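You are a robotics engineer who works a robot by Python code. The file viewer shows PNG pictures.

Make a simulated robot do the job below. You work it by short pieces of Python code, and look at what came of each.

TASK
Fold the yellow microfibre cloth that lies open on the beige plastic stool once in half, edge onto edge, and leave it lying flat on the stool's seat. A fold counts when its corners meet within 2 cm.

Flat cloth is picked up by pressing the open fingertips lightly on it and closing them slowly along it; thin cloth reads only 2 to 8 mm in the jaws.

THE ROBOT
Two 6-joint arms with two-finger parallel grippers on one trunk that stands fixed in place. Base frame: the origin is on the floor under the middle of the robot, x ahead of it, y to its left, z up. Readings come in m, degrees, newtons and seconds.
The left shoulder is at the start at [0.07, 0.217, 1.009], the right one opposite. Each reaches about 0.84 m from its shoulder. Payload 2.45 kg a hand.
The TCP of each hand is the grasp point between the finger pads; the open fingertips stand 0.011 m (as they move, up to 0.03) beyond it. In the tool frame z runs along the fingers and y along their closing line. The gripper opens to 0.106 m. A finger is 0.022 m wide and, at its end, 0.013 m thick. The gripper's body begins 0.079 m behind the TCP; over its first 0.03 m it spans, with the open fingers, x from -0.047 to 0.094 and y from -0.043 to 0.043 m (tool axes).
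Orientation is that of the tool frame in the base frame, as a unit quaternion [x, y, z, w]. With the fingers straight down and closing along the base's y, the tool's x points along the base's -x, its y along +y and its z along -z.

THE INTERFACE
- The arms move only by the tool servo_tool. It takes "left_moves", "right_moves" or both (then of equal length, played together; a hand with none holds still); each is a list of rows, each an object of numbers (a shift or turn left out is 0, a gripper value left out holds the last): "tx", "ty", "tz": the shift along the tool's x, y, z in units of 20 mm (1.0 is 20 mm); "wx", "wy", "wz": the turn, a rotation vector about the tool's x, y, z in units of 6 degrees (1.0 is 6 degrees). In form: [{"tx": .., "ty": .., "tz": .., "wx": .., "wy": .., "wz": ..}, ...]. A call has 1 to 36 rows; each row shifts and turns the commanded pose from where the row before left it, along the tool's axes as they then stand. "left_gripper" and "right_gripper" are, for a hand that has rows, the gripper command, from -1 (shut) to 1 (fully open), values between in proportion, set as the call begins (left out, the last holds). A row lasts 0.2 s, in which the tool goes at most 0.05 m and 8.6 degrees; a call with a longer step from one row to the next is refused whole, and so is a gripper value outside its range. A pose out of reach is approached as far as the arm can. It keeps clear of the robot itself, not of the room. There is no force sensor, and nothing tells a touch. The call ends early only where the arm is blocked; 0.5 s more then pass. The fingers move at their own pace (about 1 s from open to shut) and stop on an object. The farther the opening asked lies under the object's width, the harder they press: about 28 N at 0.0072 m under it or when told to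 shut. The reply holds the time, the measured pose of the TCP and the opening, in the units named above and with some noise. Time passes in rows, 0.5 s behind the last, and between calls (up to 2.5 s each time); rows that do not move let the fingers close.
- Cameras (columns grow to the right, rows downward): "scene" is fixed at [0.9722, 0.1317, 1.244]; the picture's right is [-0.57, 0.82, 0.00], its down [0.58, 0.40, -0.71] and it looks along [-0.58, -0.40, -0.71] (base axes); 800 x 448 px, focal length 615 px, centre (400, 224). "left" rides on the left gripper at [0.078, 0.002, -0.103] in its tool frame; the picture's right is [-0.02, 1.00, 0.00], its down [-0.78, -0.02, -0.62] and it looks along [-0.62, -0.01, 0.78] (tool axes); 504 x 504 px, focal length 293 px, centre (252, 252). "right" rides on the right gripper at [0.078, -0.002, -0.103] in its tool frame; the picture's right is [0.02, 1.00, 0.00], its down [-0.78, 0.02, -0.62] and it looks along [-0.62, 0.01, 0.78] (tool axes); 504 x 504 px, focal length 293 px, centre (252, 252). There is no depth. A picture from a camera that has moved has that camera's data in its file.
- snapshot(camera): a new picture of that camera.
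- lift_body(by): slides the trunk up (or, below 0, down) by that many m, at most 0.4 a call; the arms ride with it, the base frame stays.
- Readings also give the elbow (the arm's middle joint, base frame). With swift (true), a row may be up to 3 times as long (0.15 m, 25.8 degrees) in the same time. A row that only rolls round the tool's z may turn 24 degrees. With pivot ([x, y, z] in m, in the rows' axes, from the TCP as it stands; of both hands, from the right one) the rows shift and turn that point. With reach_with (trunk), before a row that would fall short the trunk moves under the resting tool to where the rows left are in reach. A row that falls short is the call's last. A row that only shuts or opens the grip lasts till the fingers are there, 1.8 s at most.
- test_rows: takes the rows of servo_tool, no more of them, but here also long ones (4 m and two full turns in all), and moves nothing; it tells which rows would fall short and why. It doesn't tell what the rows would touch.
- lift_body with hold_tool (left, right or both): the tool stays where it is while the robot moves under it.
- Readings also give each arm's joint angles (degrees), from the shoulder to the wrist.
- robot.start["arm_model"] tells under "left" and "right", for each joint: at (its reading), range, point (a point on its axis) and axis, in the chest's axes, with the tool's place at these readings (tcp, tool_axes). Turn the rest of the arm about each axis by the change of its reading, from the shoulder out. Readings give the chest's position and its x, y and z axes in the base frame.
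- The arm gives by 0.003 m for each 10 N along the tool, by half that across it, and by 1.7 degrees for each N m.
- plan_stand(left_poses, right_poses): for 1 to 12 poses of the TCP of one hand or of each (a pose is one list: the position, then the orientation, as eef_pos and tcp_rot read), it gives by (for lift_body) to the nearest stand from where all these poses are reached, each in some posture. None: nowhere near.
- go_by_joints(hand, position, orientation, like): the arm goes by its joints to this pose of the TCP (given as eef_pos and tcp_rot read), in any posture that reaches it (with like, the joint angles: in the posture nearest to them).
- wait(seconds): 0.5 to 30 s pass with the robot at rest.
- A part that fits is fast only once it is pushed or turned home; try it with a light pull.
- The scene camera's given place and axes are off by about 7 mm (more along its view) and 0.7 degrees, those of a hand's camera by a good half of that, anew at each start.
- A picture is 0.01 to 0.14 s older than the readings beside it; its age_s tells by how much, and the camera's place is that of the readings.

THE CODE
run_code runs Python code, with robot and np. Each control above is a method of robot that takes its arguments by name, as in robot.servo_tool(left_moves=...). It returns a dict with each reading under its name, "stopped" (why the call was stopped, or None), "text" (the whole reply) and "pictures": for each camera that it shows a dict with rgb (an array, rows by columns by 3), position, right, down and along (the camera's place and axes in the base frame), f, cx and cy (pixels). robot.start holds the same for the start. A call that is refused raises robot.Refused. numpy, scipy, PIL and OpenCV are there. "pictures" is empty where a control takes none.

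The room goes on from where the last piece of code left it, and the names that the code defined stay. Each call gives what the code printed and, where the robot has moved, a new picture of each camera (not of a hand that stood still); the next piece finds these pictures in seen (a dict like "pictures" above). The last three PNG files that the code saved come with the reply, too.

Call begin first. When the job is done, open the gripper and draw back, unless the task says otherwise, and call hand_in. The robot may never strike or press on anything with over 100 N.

Request:
begin()

```text
The code runs in /workdir/runs/start0.
clock: 0.0
left_eef_pos: [0.4225, 0.2168, 0.5661]
left_tcp_rot: [0.0, 1.0, 0.001, -0.001]
left_gripper_width: 0.1059
left_joint angles: [1.2, 0.0, 0.0, 106.8, 0.0, -107.9, 0.0]
left_elbow: [0.1058, 0.2169, 0.7119]
right_eef_pos: [0.2817, -0.3335, 0.5661]
right_tcp_rot: [-0.001, 1.0, 0.001, -0.001]
right_gripper_width: 0.1061
right_joint angles: [-37.7, 66.9, 0.0, 127.1, 49.7, -72.5, 35.6]
right_elbow: [0.0219, -0.4892, 0.9007]
trunk travel left (down, up): [-0.482, 0.458]
chest position: [0.0011, -0.0007, 1.0092]
chest axes: [[1.0, 0.0002, -0.0016], [-0.0002, 1.0, 0.0009], [0.0016, -0.0009, 1.0]]
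at 0 s; pictures: scene, right, left
```

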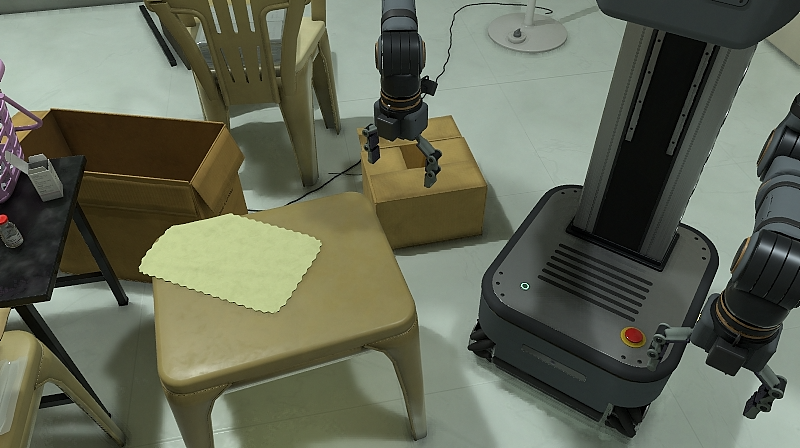

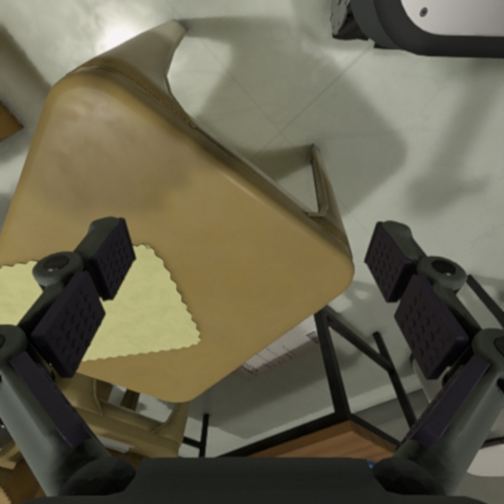

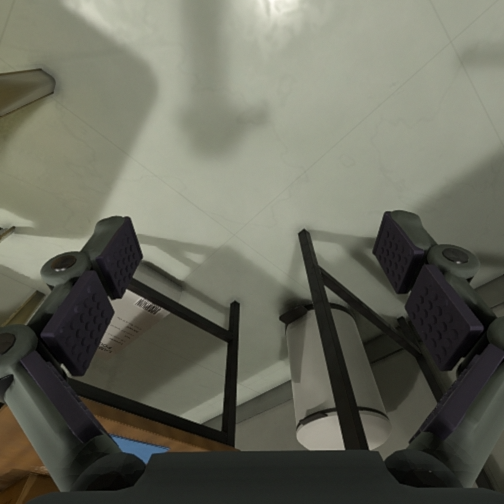

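```python
from PIL import Image
import cv2, json
S=robot.start
print(S.keys())
for k,p in S['pictures'].items():
    print(k,{a:(b if a!='rgb' else b.shape) for a,b in p.items()})
print(S['arm_model'])
im=Image.fromarray(S['pictures']['scene']['rgb'])
im.crop((100,160,450,448)).resize((1400,1152),Image.LANCZOS).save('a.png')
im.resize((1600,896),Image.LANCZOS).save('b.png')
Image.fromarray(S['pictures']['right']['rgb']).resize((1008,1008),Image.LANCZOS).save('c.png')
```

```text
dict_keys(['stopped', 'text', 'clock', 'left_eef_pos', 'left_tcp_rot', 'left_gripper_width', 'left_joint angles', 'left_elbow', 'right_eef_pos', 'right_tcp_rot', 'right_gripper_width', 'right_joint angles', 'right_elbow', 'trunk travel left (down, up)', 'chest position', 'chest axes', 'pictures', 'arm_model'])
scene {'position': array([0.9722, 0.1317, 1.244 ]), 'right': array([-0.5688,  0.8225,  0.    ]), 'down': array([ 0.5806,  0.4015, -0.7082]), 'along': array([-0.5825, -0.4028, -0.706 ]), 'f': 615.4, 'cx': 400.0, 'cy': 224.0, 'age_s': 0.027, 'rgb': (448, 800, 3)}
right {'position': array([ 0.2044, -0.3355,  0.6685]), 'right': array([-2.210e-02,  9.998e-01,  7.000e-04]), 'down': array([0.7845, 0.0169, 0.6199]), 'along': array([ 0.6197,  0.0143, -0.7847]), 'f': 292.8, 'cx': 252.0, 'cy': 252.0, 'age_s': 0.025, 'rgb': (504, 504, 3)}
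left {'position': array([0.3442, 0.2178, 0.6689]), 'right': array([0.0209, 0.9998, 0.001 ]), 'down': array([ 0.784 , -0.0171,  0.6205]), 'along': array([ 0.6204, -0.0122, -0.7842]), 'f': 292.8, 'cx': 252.0, 'cy': 252.0, 'age_s': 0.04, 'rgb': (504, 504, 3)}
{'left': {'at': [1.18, 0.0, 0.0, 106.8, 0.0, -107.95, 0.0], 'range': [[-66.0, 170.0], [-23.0, 147.0], [0.0, 0.0], [2.0, 144.0], [-164.0, 164.0], [-115.0, 55.0], [-172.0, 172.0]], 'point': [[0.0683, 0.1486, 0.0004], [0.0683, 0.2176, 0.0004], [0.0703, 0.2175, -0.0889], [0.1045, 0.2173, -0.2965], [0.2118, 0.2173, -0.2926], [0.4202, 0.2174, -0.2246], [0.4203, 0.2174, -0.2796]], 'axis': [[0.0, -1.0, 0.0009], [0.9998, 0.0, 0.0222], [0.0, 0.0, 0.0], [0.0, -1.0, 0.0009], [-0.9507, -0.0003, -0.3102], [0.0, -1.0, 0.0009], [-0.0022, 0.0009, 1.0]], 'slides': [False, False, False, False, False, False, False], 'tcp': [0.4207, 0.2172, -0.4416], 'tool_axes': [[-1.0, 0.0, -0.0022], [0.0, 1.0, -0.0009], [0.0022, -0.0009, -1.0]]}, 'right': {'at': [-37.7, 66.88, 0.0, 127.15, 49.7, -72.53, 35.58], 'range': [[-66.0, 170.0], [-23.0, 147.0], [0.0, 0.0], [2.0, 144.0], [-164.0, 164.0], [-115.0, 55.0], [-172.0, 172.0]], 'point': [[0.0683, -0.1467, 0.0007], [0.0683, -0.2158, 0.0007], [0.047, -0.2979, -0.027], [0.0205, -0.4895, -0.1096], [0.1091, -0.454, -0.1587], [0.2792, -0.3323, -0.2243], [0.2793, -0.3323, -0.2793]], 'axis': [[0.0, -1.0, 0.0009], [-0.7922, 0.0006, 0.6102], [0.0, 0.0, 0.0], [0.5612, -0.392, 0.729], [0.7762, 0.5551, -0.299], [0.5821, -0.8131, 0.0018], [0.0021, -0.0007, -1.0]], 'slides': [False, False, False, False, False, False, False], 'tcp': [0.2797, -0.3325, -0.4413], 'tool_axes': [[-1.0, -0.0004, -0.0021], [-0.0004, 1.0, -0.0007], [0.0021, -0.0007, -1.0]]}}
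at 0 s; pictures: a.png, b.png, c.png
```

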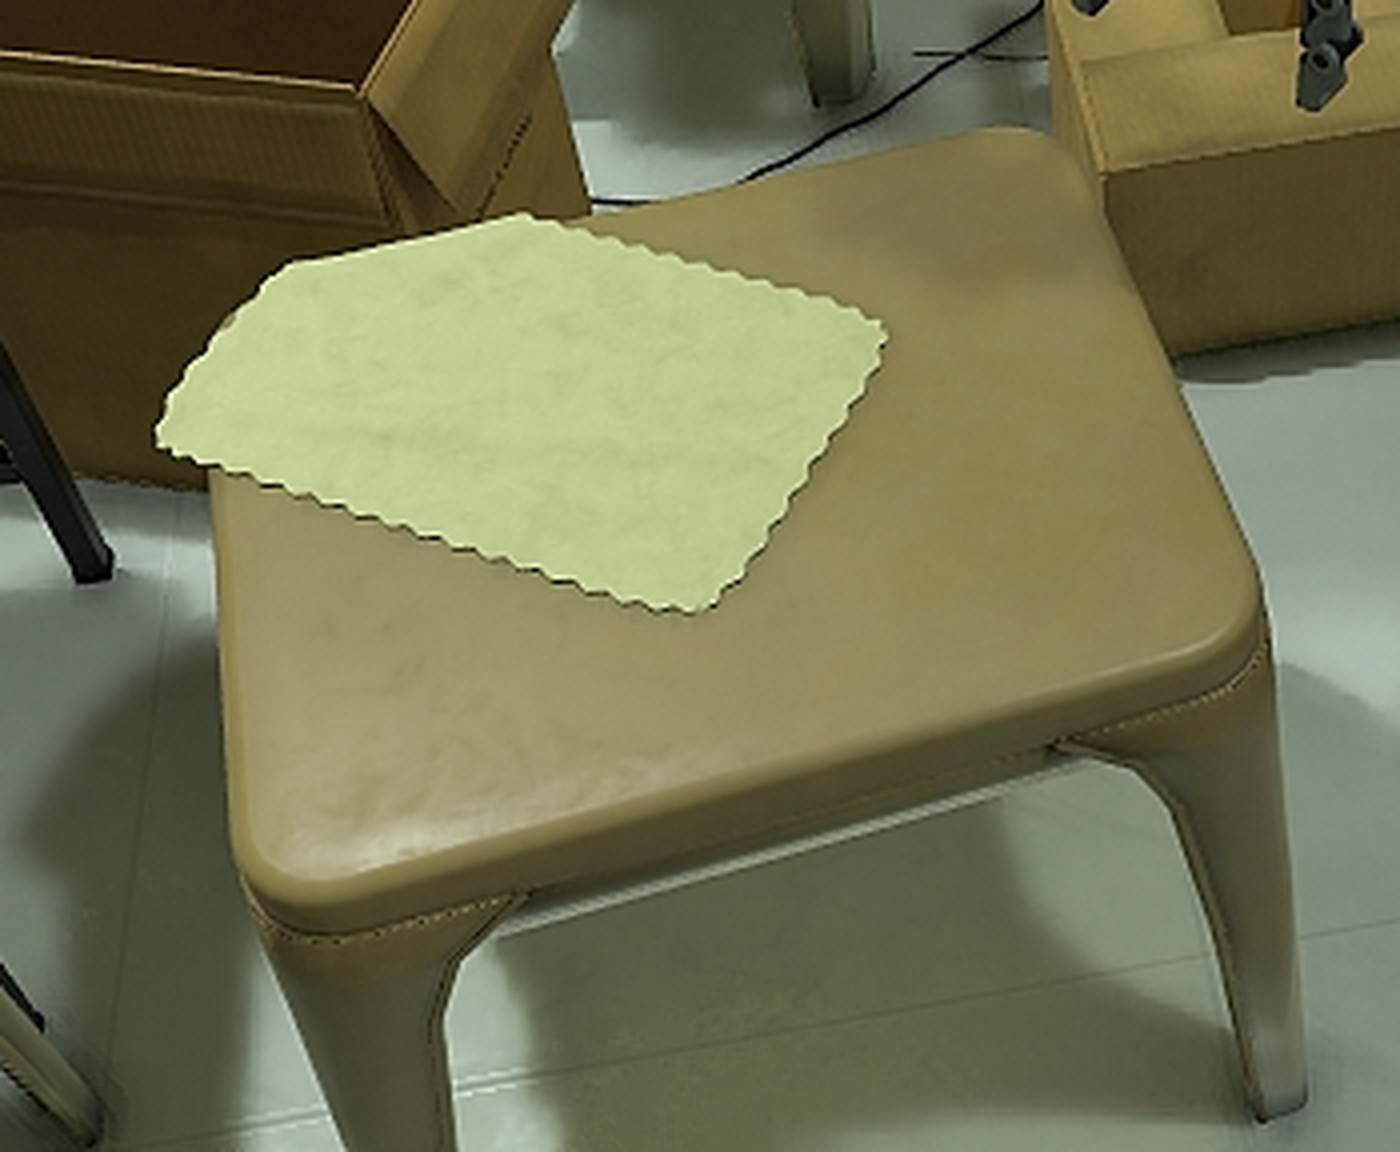

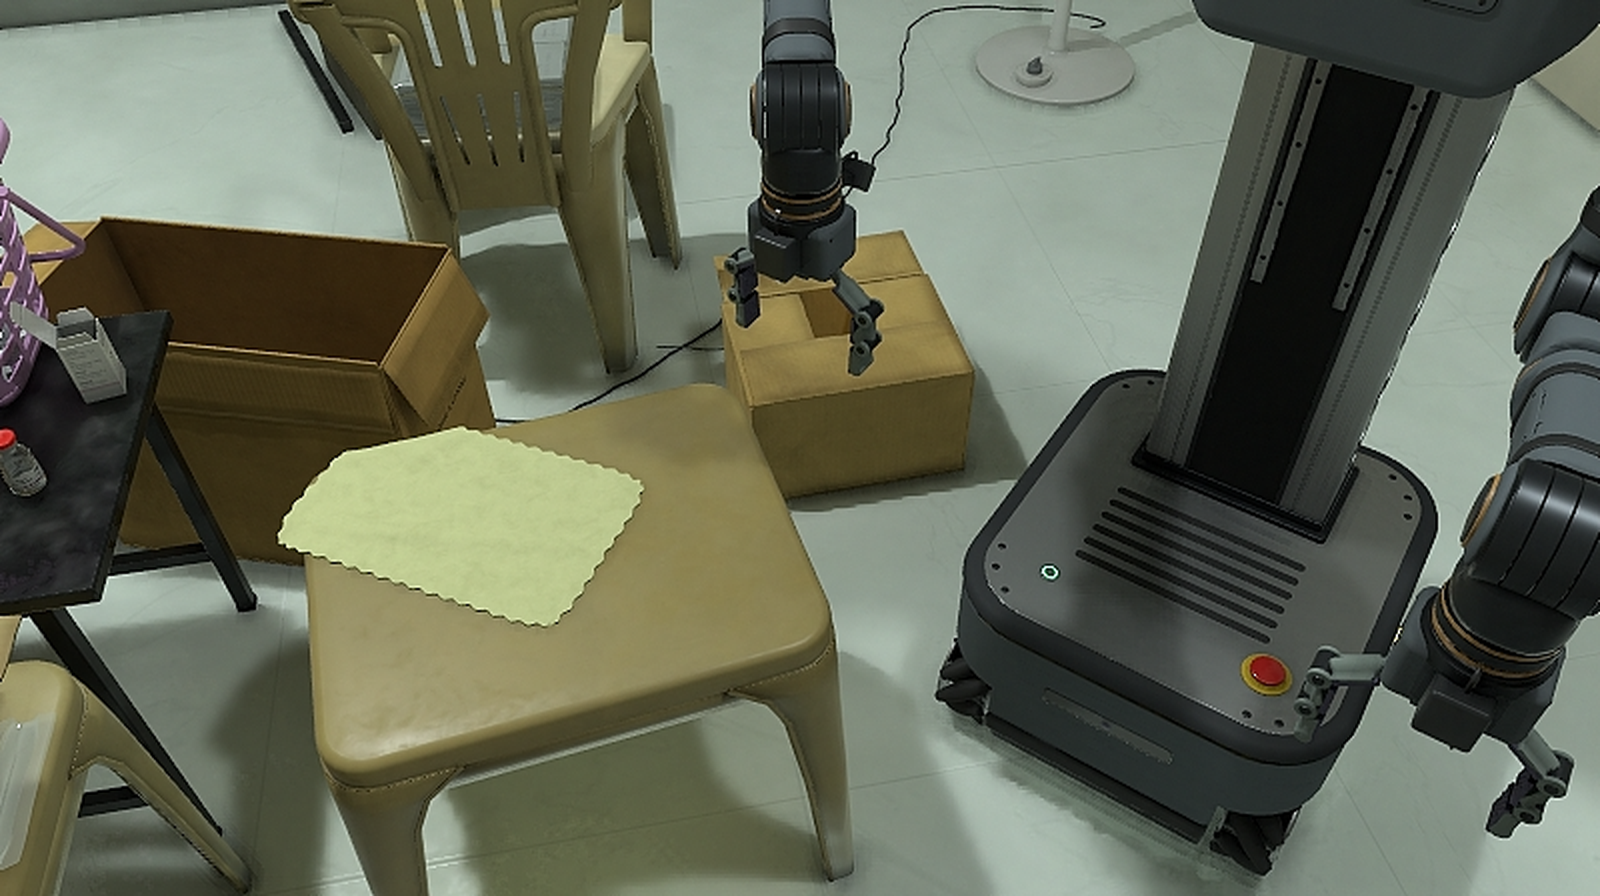

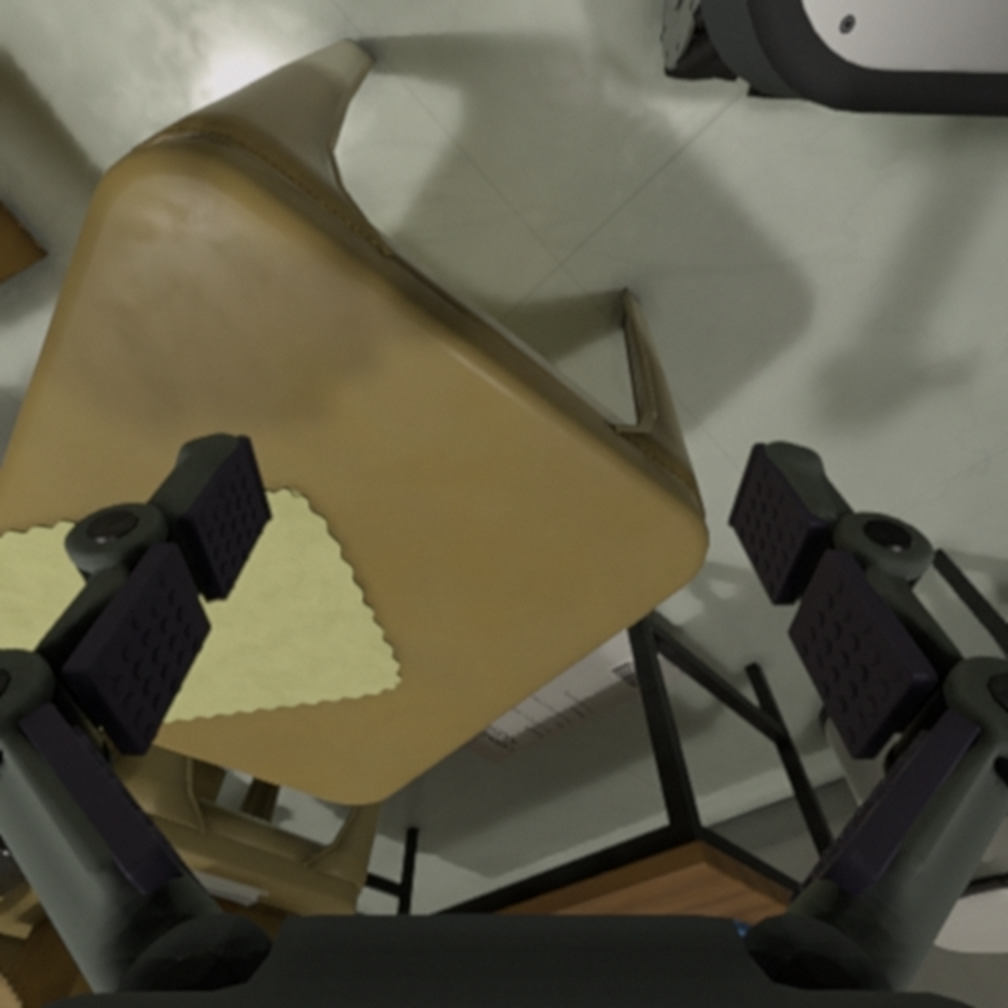

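```python
from scipy.spatial.transform import Rotation as Rot
def ray(p,u,v):
    d=p['along']+p['right']*(u-p['cx'])/p['f']+p['down']*(v-p['cy'])/p['f']
    return np.array(p['position']),d/np.linalg.norm(d)
def onz(p,u,v,z):
    o,d=ray(p,u,v); return o+d*(z-o[2])/d[2]
def tri(*obs):
    A=np.zeros((3,3));b=np.zeros(3);rs=[]
    for p,u,v in obs:
        o,d=ray(p,u,v);M=np.eye(3)-np.outer(d,d);A+=M;b+=M@o;rs.append((o,M))
    x=np.linalg.solve(A,b)
    return x,[np.linalg.norm(M@(x-o)) for o,M in rs]
def proj(p,X):
    X=np.array(X)-p['position'];z=X@p['along']
    return np.stack([p['cx']+p['f']*(X@p['right'])/z,p['cy']+p['f']*(X@p['down'])/z],-1)
np.set_printoptions(precision=4,suppress=True)
sc=S['pictures']['scene'];rp=S['pictures']['right']
print(tri((sc,100+888/4,160+330/4),(rp,292/2,488/2)))
print(tri((sc,100+700/4,160+614/4),(rp,402/2,684/2)))
for z in (0.42,0.44):
  for n,(u,v) in dict(A=(888,330),B=(700,614),C=(155,440),e1=(290,265),e2=(525,213),s1=(1020,125),s2=(1260,620),s3=(270,890),s4=(210,480)).items():
    print(z,n,onz(sc,100+u/4,160+v/4,z))
```

```text
(array([ 0.402 , -0.4454,  0.404 ]), [np.float64(0.00456383246889992), np.float64(0.004563832468899837)])
(array([ 0.5777, -0.3995,  0.41  ]), [np.float64(0.003339798520832639), np.float64(0.0033397985208326484)])
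0.42 A [ 0.4137 -0.4291  0.42  ]
0.42 B [ 0.5826 -0.3893  0.42  ]
0.42 C [ 0.6491 -0.6521  0.42  ]
0.42 e1 [ 0.5418 -0.6886  0.42  ]
0.42 e2 [ 0.4535 -0.6231  0.42  ]
0.42 s1 [ 0.2672 -0.4654  0.42  ]
0.42 s2 [ 0.4533 -0.197   0.42  ]
0.42 s3 [ 0.7699 -0.4342  0.42  ]
0.42 s4 [ 0.6504 -0.6138  0.42  ]
0.44 A [ 0.4273 -0.4155  0.44  ]
0.44 B [ 0.592  -0.3766  0.44  ]
0.44 C [ 0.6569 -0.6331  0.44  ]
0.44 e1 [ 0.5523 -0.6687  0.44  ]
0.44 e2 [ 0.466  -0.6048  0.44  ]
0.44 s1 [ 0.2843 -0.4509  0.44  ]
0.44 s2 [ 0.4659 -0.189   0.44  ]
0.44 s3 [ 0.7748 -0.4205  0.44  ]
0.44 s4 [ 0.6582 -0.5957  0.44  ]
at 0 s; pictures: none, as the robot has not moved
```

```python
def ortho(p,z,x0=0.2,x1=0.85,y0=-0.8,y1=-0.15,res=0.0007,grid=True):
    # picture: up = +x, left = +y
    xs=np.arange(x1,x0,-res);ys=np.arange(y1,y0,-res)
    X,Y=np.meshgrid(xs,ys,indexing='ij')
    P=np.stack([X,Y,np.full_like(X,z)],-1)
    uv=proj(p,P).astype(np.float32)
    dep=(P-p['position'])@p['along']
    im=cv2.remap(np.ascontiguousarray(p['rgb']),uv[...,0]-0.5,uv[...,1]-0.5,cv2.INTER_CUBIC)
    im[dep<0]=0
    if grid:
        ov=im.copy()
        for x in np.arange(np.ceil(x0/0.05)*0.05,x1,0.05):
            r=int(round((x1-x)/res));cv2.line(ov,(0,r),(im.shape[1],r),(0,0,255),1);cv2.putText(im,'%.2f'%x,(2,r-2),0,0.45,(255,0,0),1);cv2.putText(ov,'%.2f'%x,(2,r-2),0,0.45,(255,0,0),1)
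        for y in np.arange(np.ceil(y0/0.05)*0.05,y1,0.05):
            c=int(round((y1-y)/res));cv2.line(ov,(c,0),(c,im.shape[0]),(0,0,255),1);cv2.putText(im,'%.2f'%y,(c+2,12),0,0.45,(255,0,0),1);cv2.putText(ov,'%.2f'%y,(c+2,12),0,0.45,(255,0,0),1)
        im=cv2.addWeighted(im,0.7,ov,0.3,0)
    return im
Image.fromarray(ortho(sc,0.408)).save('a.png')
Image.fromarray(ortho(rp,0.408)).save('b.png')
print('table foot',onz(sc,125,303,0),onz(sc,122,443,0))
for z in (0.6,0.7,0.75): print(z,onz(sc,85,157,z),onz(sc,50,298,z))
print('box',onz(sc,70,280,0)); 
for z in (0.3,0.4): print(z,onz(sc,192,182,z),onz(sc,224,123,z),onz(sc,243,158,z))
print('chair foot',onz(sc,310,186,0),onz(sc,338,133,0))
print('stool feet',onz(sc,420,439,0),onz(rp,312,145,0),onz(rp,184,22,0))
R0=Rot.from_quat([0,1,0,0])
def ori(yaw,tilt=0,side=0):
    # yaw: heading of the tool's -x; tilt>0: fingers lean forward along heading; side>0: fingers lean to heading's left
    return Rot.from_euler('z',yaw,degrees=True)*Rot.from_euler('x',side,degrees=True)*Rot.from_euler('y',-tilt,degrees=True)*R0
print(ori(0,20).as_matrix(),ori(0,0,20).as_matrix())
for P,o in [((0.557,-0.67,0.42),ori(-45,25)),((0.557,-0.67,0.42),ori(-45,0)),((0.49,-0.43,0.42),ori(-75,0)),((0.53,-0.58,0.42),ori(-75,0))]:
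    print(P,robot.plan_stand(right_poses=[list(P)+list(o.as_quat())])['text'])
```

```text
table foot [ 0.576  -0.9904  0.    ] [ 0.8178 -0.6883  0.    ]
0.6 [ 0.6091 -0.7567  0.6   ] [ 0.8182 -0.5377  0.6   ]
0.7 [ 0.6655 -0.6187  0.7   ] [ 0.8421 -0.4337  0.7   ]
0.75 [ 0.6937 -0.5497  0.75  ] [ 0.8541 -0.3817  0.75  ]
box [ 0.6095 -1.1718  0.    ]
0.3 [ 0.3552 -0.8848  0.3   ] [ 0.1477 -0.995   0.3   ] [ 0.2236 -0.8507  0.3   ]
0.4 [ 0.4205 -0.7772  0.4   ] [ 0.235  -0.8757  0.4   ] [ 0.3029 -0.7467  0.4   ]
chair foot [-0.0331 -0.8974  0.    ] [-0.292  -0.9959  0.    ]
stool feet [ 0.4527 -0.176   0.    ] [ 0.4216 -0.1947  0.    ] [ 0.2089 -0.457   0.    ]
[[-0.9397  0.      0.342 ]
 [ 0.      1.      0.    ]
 [-0.342   0.     -0.9397]] [[-1.      0.      0.    ]
 [ 0.      0.9397  0.342 ]
 [ 0.      0.342  -0.9397]]
(0.557, -0.67, 0.42) by: -0.4
(0.557, -0.67, 0.42) by: None
(0.49, -0.43, 0.42) by: -0.2
(0.53, -0.58, 0.42) by: -0.3
at 0 s; pictures: scene, a.png, b.png
```

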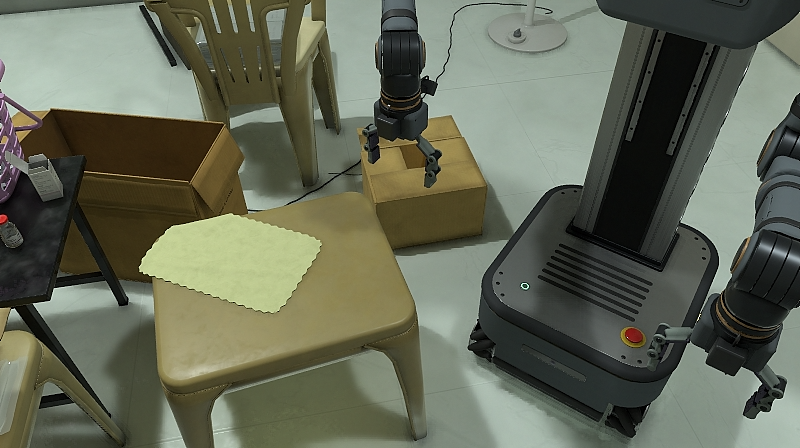

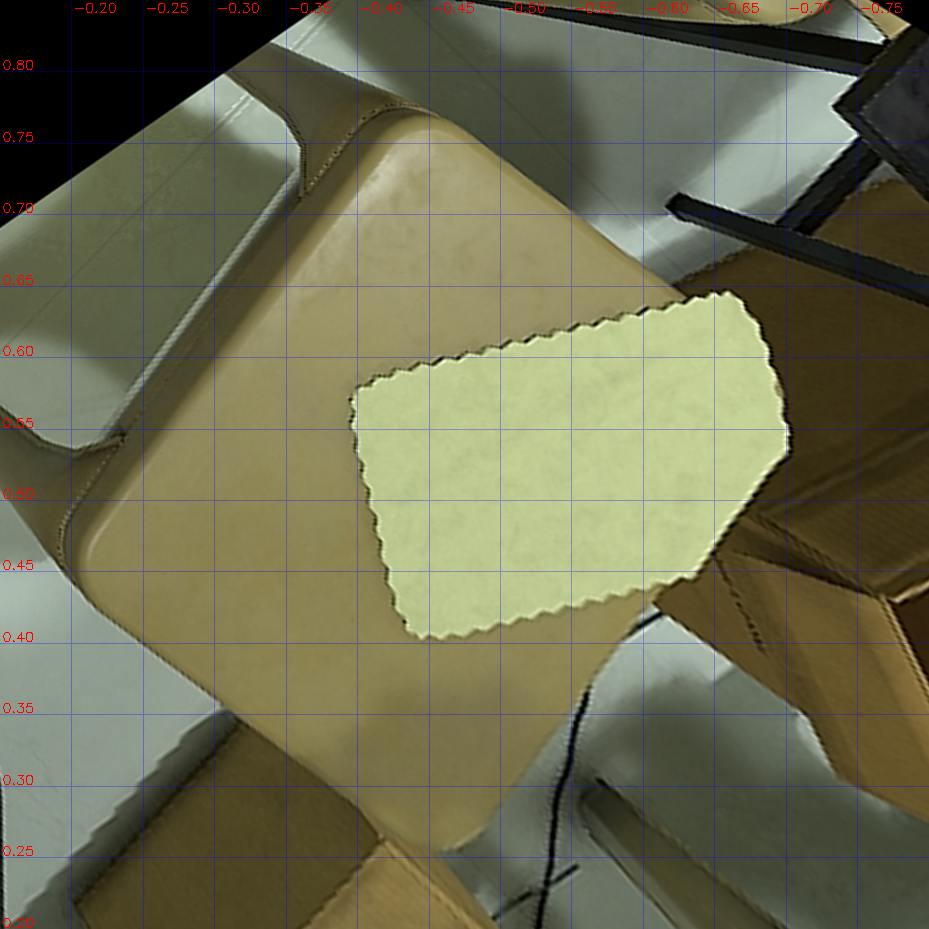

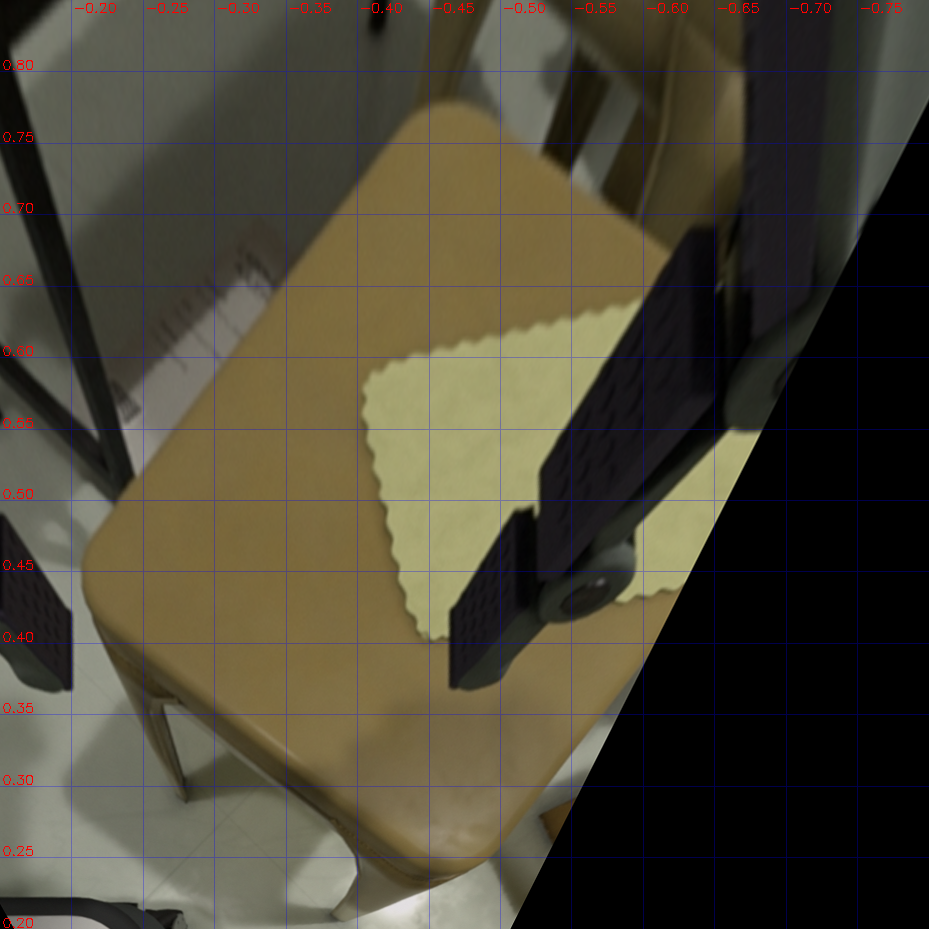

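```python
last=S
def pose(r=None,h='right'):
    r=r or last
    return np.array(r[h+'_eef_pos']),Rot.from_quat(r[h+'_tcp_rot'])
def gcmd(w): return float(np.clip(w/0.106*2-1,-1,1))
def grip(w,n=1,h='right'):
    global last
    last=robot.servo_tool(**{h+'_moves':[{}]*n,h+'_gripper':gcmd(w)})
    return last
def snap(c='right'):
    r=robot.snapshot(camera=c); return r['pictures'][c]
gp={}
for w in (0.106,0.08,0.06,0.04,0.02,0.0):
    r=grip(w,2); print(w,r['right_gripper_width'],r['clock'],list(r['pictures'].keys()))
    gp[w]=(snap('right'),snap('scene'),r)
ims=[cv2.resize(gp[w][0]['rgb'][170:330,70:440],None,fx=2,fy=2,interpolation=cv2.INTER_CUBIC) for w in gp]
ims=[np.clip(255*(i/255.)**0.6,0,255).astype(np.uint8) for i in ims]
Image.fromarray(np.vstack([np.hstack(ims[0:2]),np.hstack(ims[2:4]),np.hstack(ims[4:6])])).save('a.png')
ims=[cv2.resize(gp[w][1]['rgb'][100:210,350:460],None,fx=4,fy=4,interpolation=cv2.INTER_CUBIC) for w in gp]
Image.fromarray(np.vstack([np.hstack(ims[0:3]),np.hstack(ims[3:6])])).save('b.png')
print(last['text'])
```

```text
0.106 0.1061 1.4 []
0.08 0.08 2.5 []
0.06 0.0601 3.2 []
0.04 0.0402 4.2 []
0.02 0.0195 5.0 []
0.0 0.0 6.0 []
clock: 6.0
left_eef_pos: [0.4225, 0.2171, 0.5664]
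left_tcp_rot: [0.0, 1.0, 0.001, -0.001]
left_gripper_width: 0.1059
left_joint angles: [1.2, 0.0, 0.0, 106.8, 0.0, -108.1, 0.0]
left_elbow: [0.1058, 0.2169, 0.7119]
right_eef_pos: [0.2814, -0.3328, 0.5663]
right_tcp_rot: [0.0, 1.0, -0.001, 0.0]
right_gripper_width: 0.0
right_joint angles: [-38.0, 67.6, 0.0, 127.4, 49.9, -72.3, 36.2]
right_elbow: [0.0206, -0.4933, 0.9006]
right joints allow a turn about the tool's z of: [130.0, -210.0]
trunk travel left (down, up): [-0.482, 0.458]
chest position: [0.0012, -0.0007, 1.0092]
chest axes: [[1.0, 0.0, -0.0016], [0.0, 1.0, 0.0009], [0.0016, -0.0009, 1.0]]
at 6 s; pictures: scene, right, a.png, b.png
```

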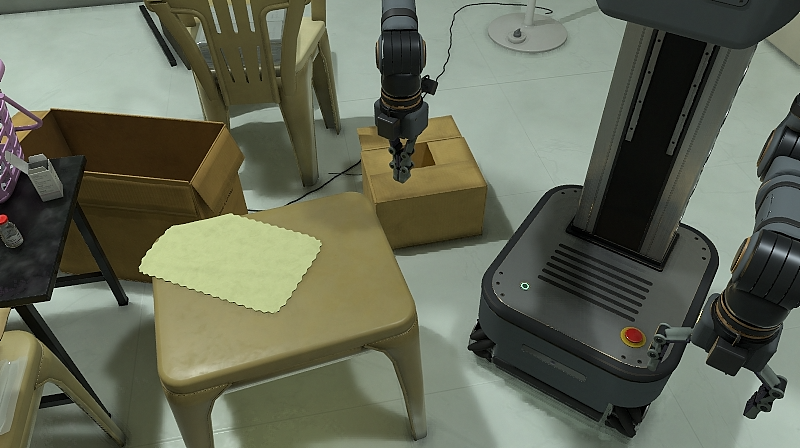

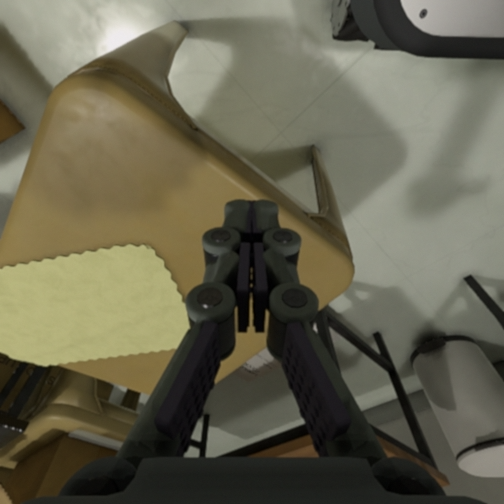

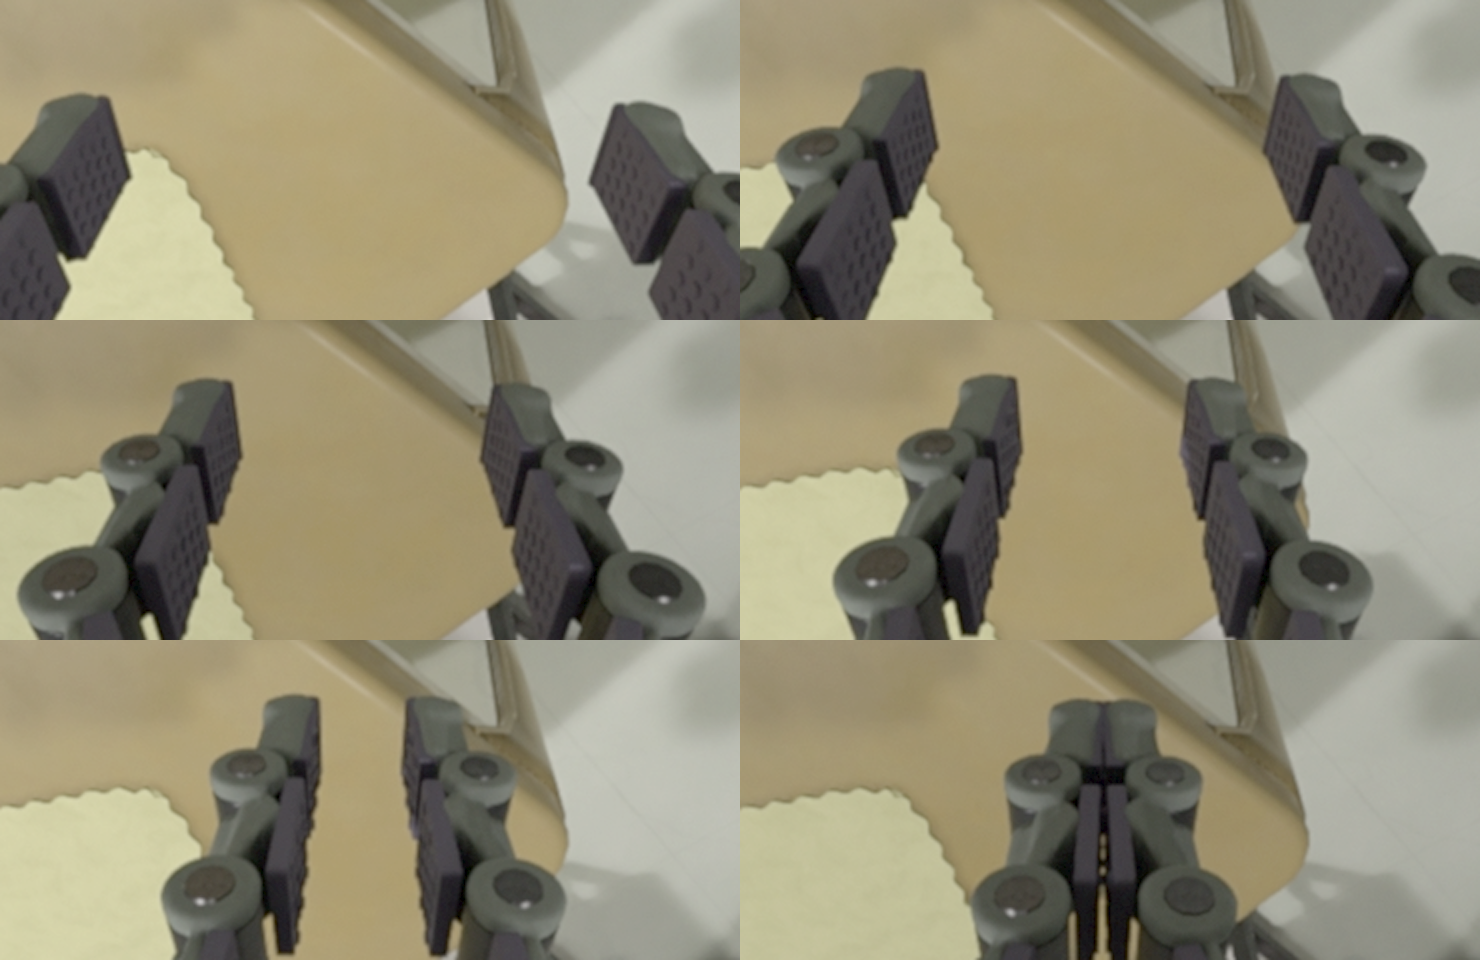

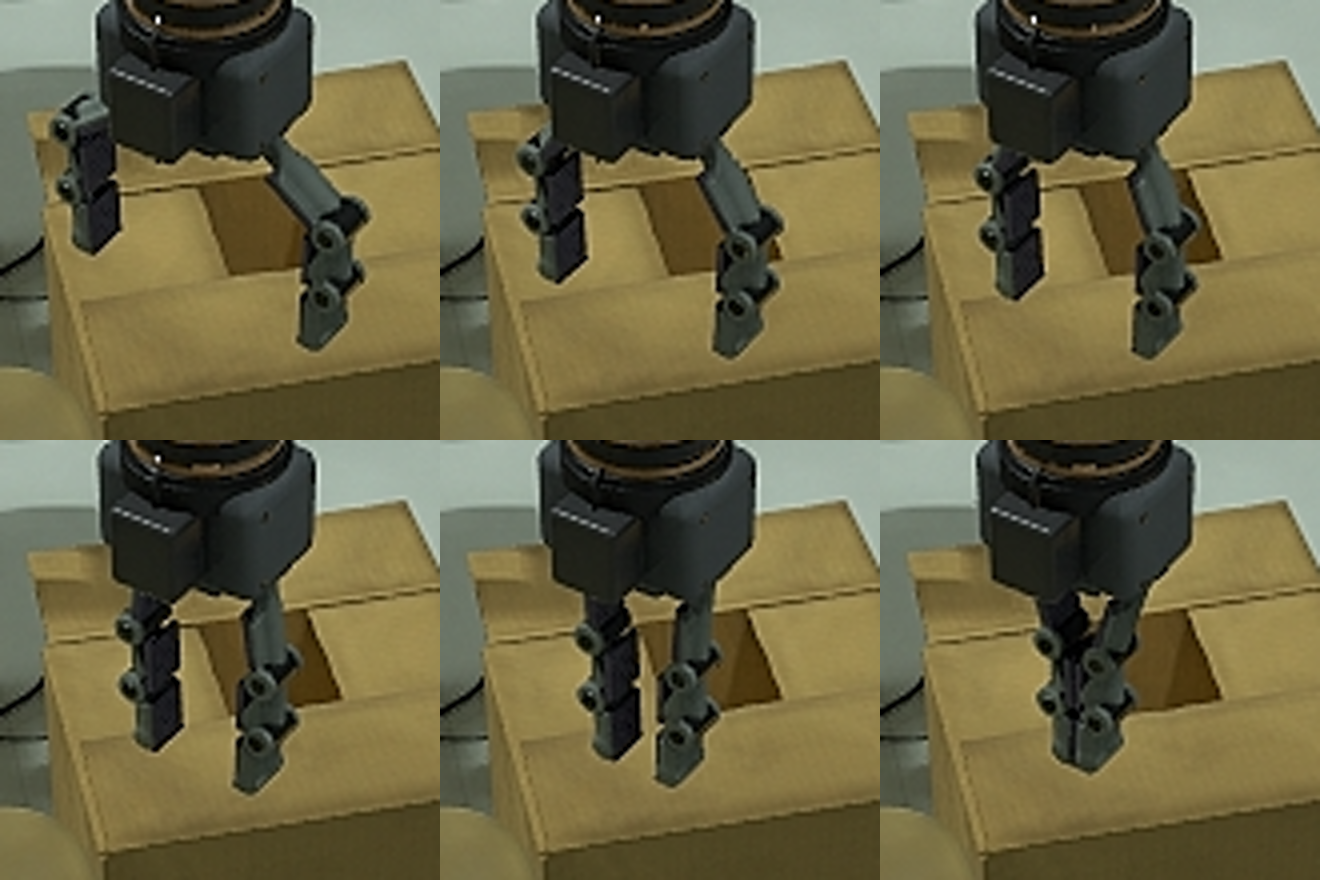

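```python
def mkrows(p0,R0_,wps,step=0.02,ang=5):
    rows=[];p=np.array(p0,float);R=R0_
    for (p1,R1) in wps:
        p1=np.array(p1,float);R1=R if R1 is None else R1
        rv=(R.inv()*R1).as_rotvec()
        n=max(1,int(np.ceil(max(np.linalg.norm(p1-p)/step,np.degrees(np.linalg.norm(rv))/ang)-1e-6)))
        dp=(p1-p)/n;dr=rv/n
        for i in range(n):
            t=R.inv().apply(dp)/0.02;w=np.degrees(dr)/6
            rows.append(dict(tx=float(t[0]),ty=float(t[1]),tz=float(t[2]),wx=float(w[0]),wy=float(w[1]),wz=float(w[2])))
            R=R*Rot.from_rotvec(dr);p=p+dp
    return rows
cmd={'right':pose(last,'right'),'left':pose(last,'left')}
def rep(h='right'):
    p,R=pose(last,h)
    print(h,'pos',p,'err',(p-cmd[h][0])*1000,'rot err',np.degrees((R*cmd[h][1].inv()).as_rotvec()).round(1),'w',last[h+'_gripper_width'],'J',last[h+'_joint angles'],'elb',last[h+'_elbow'],'chest',last['chest position'][2],'stop',last['stopped'])
def go(wps,step=0.02,ang=5,h='right',w=None,quiet=False,frommeas=False):
    global last
    p0,R0_=pose(last,h) if frommeas else cmd[h]
    rows=mkrows(p0,R0_,wps,step,ang)
    Rl=R0_
    for _,R in wps: Rl=R if R is not None else Rl
    for i in range(0,len(rows),36):
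        kw={h+'_moves':rows[i:i+36]}
        if w is not None: kw[h+'_gripper']=gcmd(w)
        last=robot.servo_tool(**kw)
        if last['stopped']:
            print('STOPPED',last['text']);cmd[h]=pose(last,h);return False
    cmd[h]=(np.array(wps[-1][0],float),Rl)
    if not quiet: rep(h)
    return True
def test(wps,h='right',step=0.1,ang=20):
    rows=mkrows(*cmd[h],wps,step,ang)
    print(robot.test_rows(**{h+'_moves':rows})['text'])
wp=[((0.42,-0.45,0.62),ori(-45,0))]
test(wp)
go(wp,w=0.106)
print(last['text'])
V=[snap()]
```

```text
every row is in reach
right pos [ 0.4197 -0.4507  0.6195] err [-0.3 -0.7 -0.5] rot err [ 0.1 -0.  -0. ] w 0.1052 J [-1.7, 55.5, 0.0, 97.8, 55.7, -92.6, 51.5] elb [0.096, -0.4615, 0.8407] chest 1.0092 stop None
clock: 8.7
left_eef_pos: [0.4225, 0.217, 0.5665]
left_tcp_rot: [0.0, 1.0, 0.001, -0.001]
left_gripper_width: 0.1059
left_joint angles: [1.2, 0.1, 0.0, 106.9, 0.0, -108.1, 0.0]
left_elbow: [0.1058, 0.2169, 0.7119]
right_eef_pos: [0.4197, -0.4507, 0.6195]
right_tcp_rot: [0.383, 0.924, 0.001, 0.0]
right_gripper_width: 0.1052
right_joint angles: [-1.7, 55.5, 0.0, 97.8, 55.7, -92.6, 51.5]
right_elbow: [0.096, -0.4615, 0.8407]
right joints allow a turn about the tool's z of: [120.0, -220.0]
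trunk travel left (down, up): [-0.482, 0.458]
chest position: [0.0016, -0.0009, 1.0092]
chest axes: [[1.0, 0.0, -0.0021], [0.0, 1.0, 0.0011], [0.0021, -0.0011, 1.0]]
at 9 s; pictures: scene, right
```

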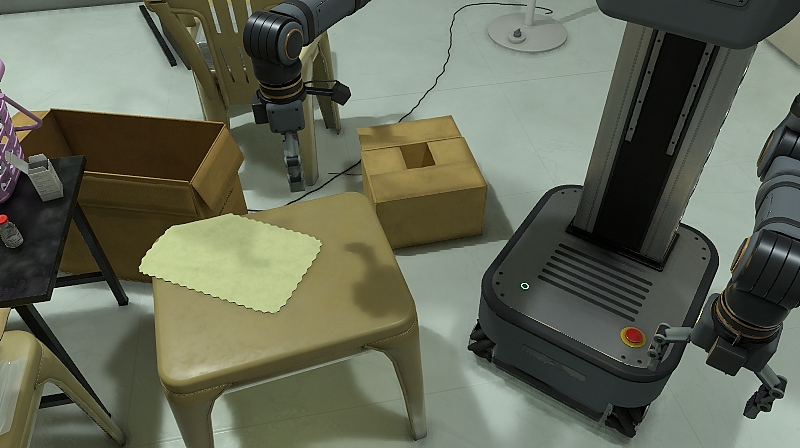

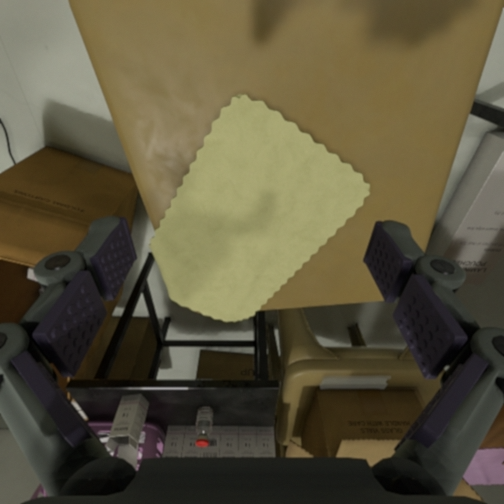

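```python
last=robot.lift_body(by=-0.25,hold_tool='both'); print(last['text'])
cmd['left']=pose(last,'left')
rep()
wp=[((0.47,-0.38,0.58),ori(-75,0))]
test(wp)
```

```text
clock: 9.9
left_eef_pos: [0.4233, 0.2168, 0.5667]
left_tcp_rot: [0.0, 1.0, 0.001, 0.0]
left_gripper_width: 0.1059
left_joint angles: [3.1, 0.0, 0.0, 111.5, 0.0, -114.5, 0.0]
left_elbow: [0.1158, 0.2161, 0.6759]
left hand out of reach, approached as far as the arm can: row 1
right_eef_pos: [0.4198, -0.451, 0.6198]
right_tcp_rot: [0.383, 0.924, 0.001, 0.001]
right_gripper_width: 0.1052
right_joint angles: [-1.6, 62.0, 0.0, 101.2, 62.2, -93.5, 54.8]
right_elbow: [0.097, -0.4798, 0.8302]
trunk travel left (down, up): [-0.445, 0.495]
chest position: [0.003, -0.0016, 0.9719]
chest axes: [[1.0, 0.0, -0.0022], [0.0, 1.0, 0.0012], [0.0022, -0.0012, 1.0]]
right pos [ 0.4198 -0.451   0.6198] err [-0.2 -1.  -0.2] rot err [ 0.1 -0.1 -0. ] w 0.1052 J [-1.6, 62.0, 0.0, 101.2, 62.2, -93.5, 54.8] elb [0.097, -0.4798, 0.8302] chest 0.9719 stop None
every row is in reach
at 10 s; pictures: scene
```

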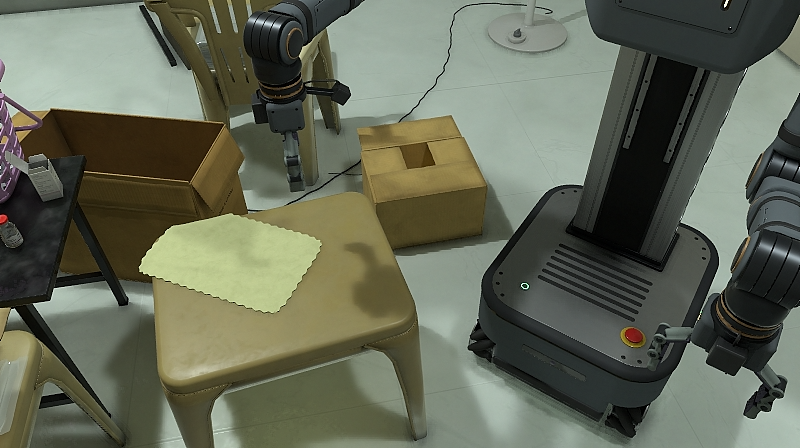

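```python
go([((0.47,-0.38,0.58),ori(-75,0))]); V.append(snap())
last=robot.lift_body(by=-0.16,hold_tool='right'); print(last['text'])
cmd['left']=pose(last,'left')
rep()
go([((0.40,-0.46,0.53),ori(-20,0))]); V.append(snap())
go([((0.50,-0.42,0.53),ori(-75,-15))]); V.append(snap())
Image.fromarray(np.vstack([np.hstack([v['rgb'] for v in V[:2]]),np.hstack([v['rgb'] for v in V[2:4]])])).save('a.png')
```

```text
right pos [ 0.4698 -0.3803  0.5803] err [-0.2 -0.3  0.3] rot err [0.  0.  0.1] w 0.1052 J [11.7, 33.0, 0.0, 94.9, 33.6, -105.7, 77.7] elb [0.1503, -0.3777, 0.7321] chest 0.9719 stop None
clock: 13.3
left_eef_pos: [0.4227, 0.2168, 0.4933]
left_tcp_rot: [0.0, 1.0, 0.001, -0.001]
left_gripper_width: 0.1059
left_joint angles: [3.2, 0.0, 0.0, 111.6, -0.1, -114.7, 0.0]
left_elbow: [0.118, 0.2178, 0.6024]
right_eef_pos: [0.4689, -0.3813, 0.5792]
right_tcp_rot: [0.608, 0.794, 0.0, 0.0]
right_gripper_width: 0.1052
right_joint angles: [16.5, 37.9, 0.0, 100.8, 40.4, -114.6, 82.1]
right_elbow: [0.1644, -0.3975, 0.6835]
right hand out of reach, approached as far as the arm can: row 1
trunk travel left (down, up): [-0.373, 0.567]
chest position: [0.0026, -0.0004, 0.9007]
chest axes: [[1.0, 0.0, -0.0025], [0.0, 1.0, 0.0008], [0.0025, -0.0008, 1.0]]
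right pos [ 0.4689 -0.3813  0.5792] err [-1.1 -1.3 -0.8] rot err [0.  0.  0.1] w 0.1052 J [16.5, 37.9, 0.0, 100.8, 40.4, -114.6, 82.1] elb [0.1644, -0.3975, 0.6835] chest 0.9007 stop None
right pos [ 0.3992 -0.4601  0.5301] err [-0.8 -0.1  0.1] rot err [0.  0.2 0.1] w 0.1052 J [-10.5, 69.8, 0.0, 102.1, 68.2, -84.0, 31.3] elb [0.0811, -0.4969, 0.7952] chest 0.9006 stop None
right pos [ 0.4988 -0.4205  0.5291] err [-1.2 -0.5 -0.9] rot err [ 0.  -0.1  0.1] w 0.1052 J [25.9, 37.4, 0.0, 72.4, 48.1, -107.6, 67.8] elb [0.201, -0.3969, 0.701] chest 0.9006 stop None
at 19 s; pictures: scene, right, left, a.png
```

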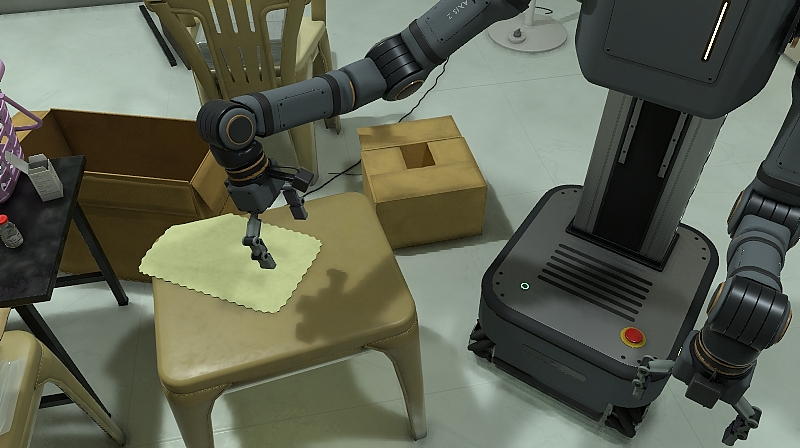

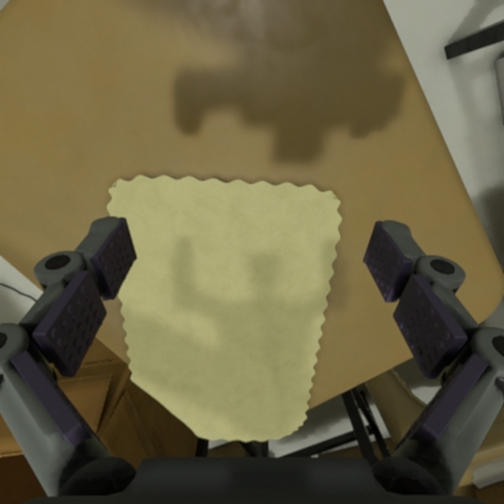

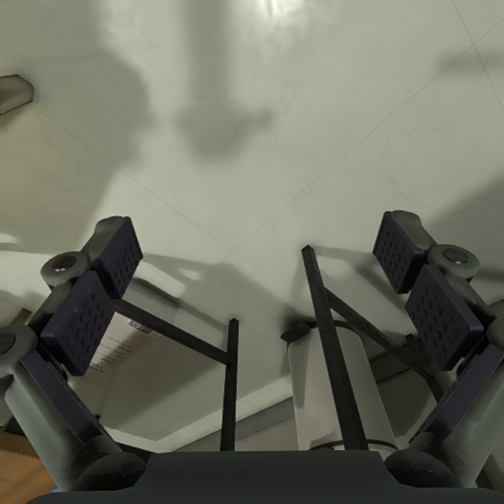

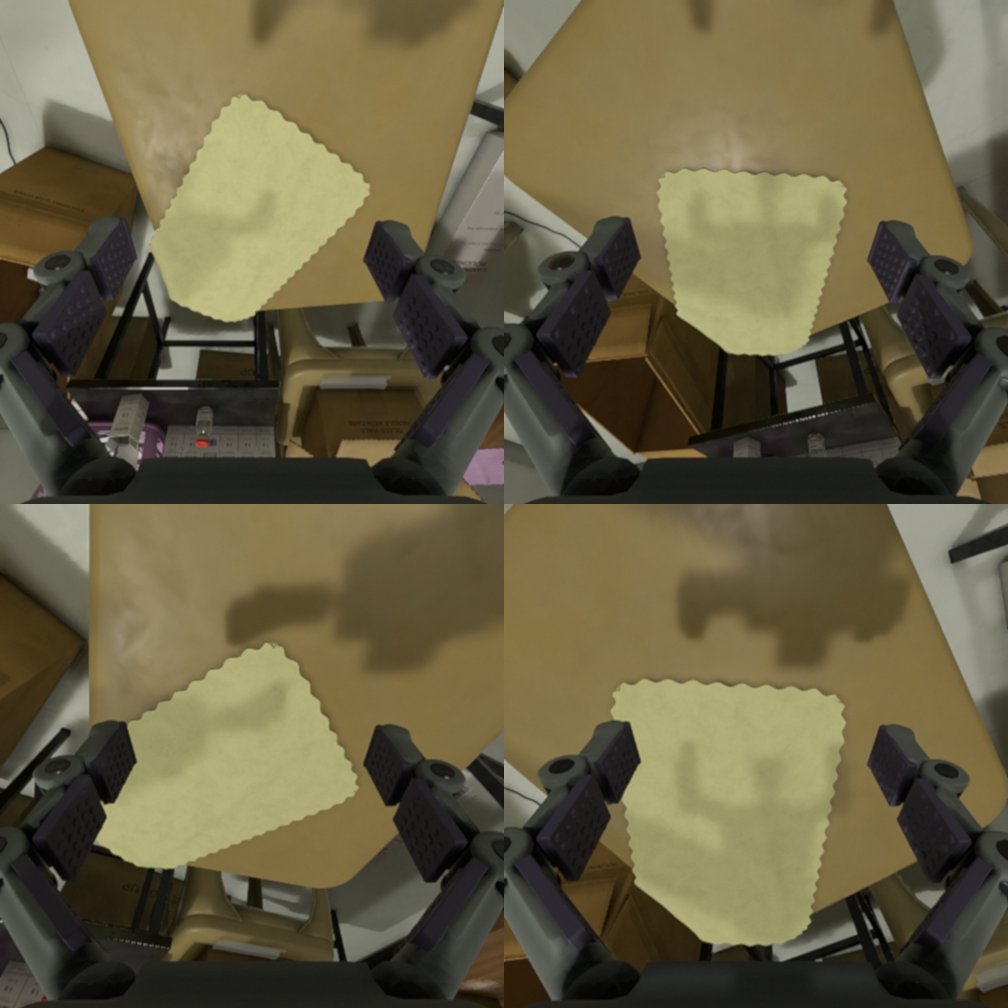

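```python
from scipy.optimize import least_squares
from scipy.spatial import cKDTree
def cmask(rgb,up=4):
    im=cv2.resize(rgb,None,fx=up,fy=up,interpolation=cv2.INTER_CUBIC).astype(np.float32)
    im=cv2.GaussianBlur(im,(0,0),up*0.5)
    r,g,b=im[...,0],im[...,1],im[...,2]
    m=((g>0.93*r)&(g>b*1.2)&(g>110)).astype(np.uint8)
    m=cv2.morphologyEx(m,cv2.MORPH_OPEN,np.ones((7,7),np.uint8))
    n,l,st,_=cv2.connectedComponentsWithStats(m)
    m=(l==1+np.argmax(st[1:,4])).astype(np.uint8)
    c=max(cv2.findContours(m,cv2.RETR_EXTERNAL,cv2.CHAIN_APPROX_NONE)[0],key=len)[:,0,:]
    return (c+0.5)/up
def back(p,uv,z):
    d=p['along'][None]+np.outer((uv[:,0]-p['cx'])/p['f'],p['right'])+np.outer((uv[:,1]-p['cy'])/p['f'],p['down'])
    return p['position']+d*((z-p['position'][2])/d[:,2])[:,None]
def adj(p,x):
    M=np.stack([p['right'],p['down'],p['along']],1)
    q=dict(p);q['position']=p['position']+M@x[3:6]
    M2=M@Rot.from_rotvec(x[:3]).as_matrix()
    q['right'],q['down'],q['along']=M2.T
    return q
views=V+[sc]
C=[cmask(v['rgb']) for v in views]
def okpt(P): return P[:,1]>-0.53
sel=[okpt(back(v,c,0.408)) for v,c in zip(views,C)]
def res(x):
    Ps=[back(adj(v,x[1:7] if i<4 else x[7:13]),c,x[0])[:,:2] for i,(v,c) in enumerate(zip(views,C))]
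    out=[]
    for j in (0,1):
      T=cKDTree(Ps[j])
      for i in range(5):
        if i!=j: out.append(T.query(Ps[i][sel[i]][::12])[0]/0.001*0.3)
    out.append(x[1:4]/np.radians(0.4));out.append(x[4:7]/0.004);out.append(x[7:10]/np.radians(0.7));out.append(x[10:13]/0.008)
    return np.concatenate(out)
x0=np.zeros(13);x0[0]=0.408
f=least_squares(res,x0,loss='soft_l1',x_scale=0.005,diff_step=None)
X=f.x;print(X[0],np.degrees(X[1:4]),X[4:7],np.degrees(X[7:10]),X[10:13],np.sqrt(np.mean(f.fun**2))/0.3)
def cal(p): return adj(p,X[7:13]) if p['rgb'].shape[1]==800 else adj(p,X[1:7])
im=ortho(cal(V[0]),X[0],0.3,0.75,-0.75,-0.3,0.0004)
for v,c,col in zip(views,C,[(255,0,0),(0,255,0),(0,0,255),(255,0,255),(0,0,0)]):
    for P in back(cal(v),c,X[0]): cv2.circle(im,(int((-0.3-P[1])/0.0004),int((0.75-P[0])/0.0004)),0,col,-1)
Image.fromarray(im).save('a.png')
print('table edge',tri((cal(sc),50,296),(cal(V[0]),279,381)),tri((cal(sc),85,157),(cal(V[1]),186,439)))
```

```text
0.41526914413647215 [0.0505 0.4389 0.6069] [-0.0012 -0.0029  0.0103] [ 5.9426 32.697  24.6626] [-0.4571  0.0516  0.6073] 12.388795811877397
table edge (array([ 0.6437, -0.6203,  0.5269]), [np.float64(0.001978853915167272), np.float64(0.0019788539151673677)]) (array([ 0.4837, -0.6525,  0.5392]), [np.float64(0.016751649535664385), np.float64(0.01675164953566436)])
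at 19 s; pictures: a.png
```

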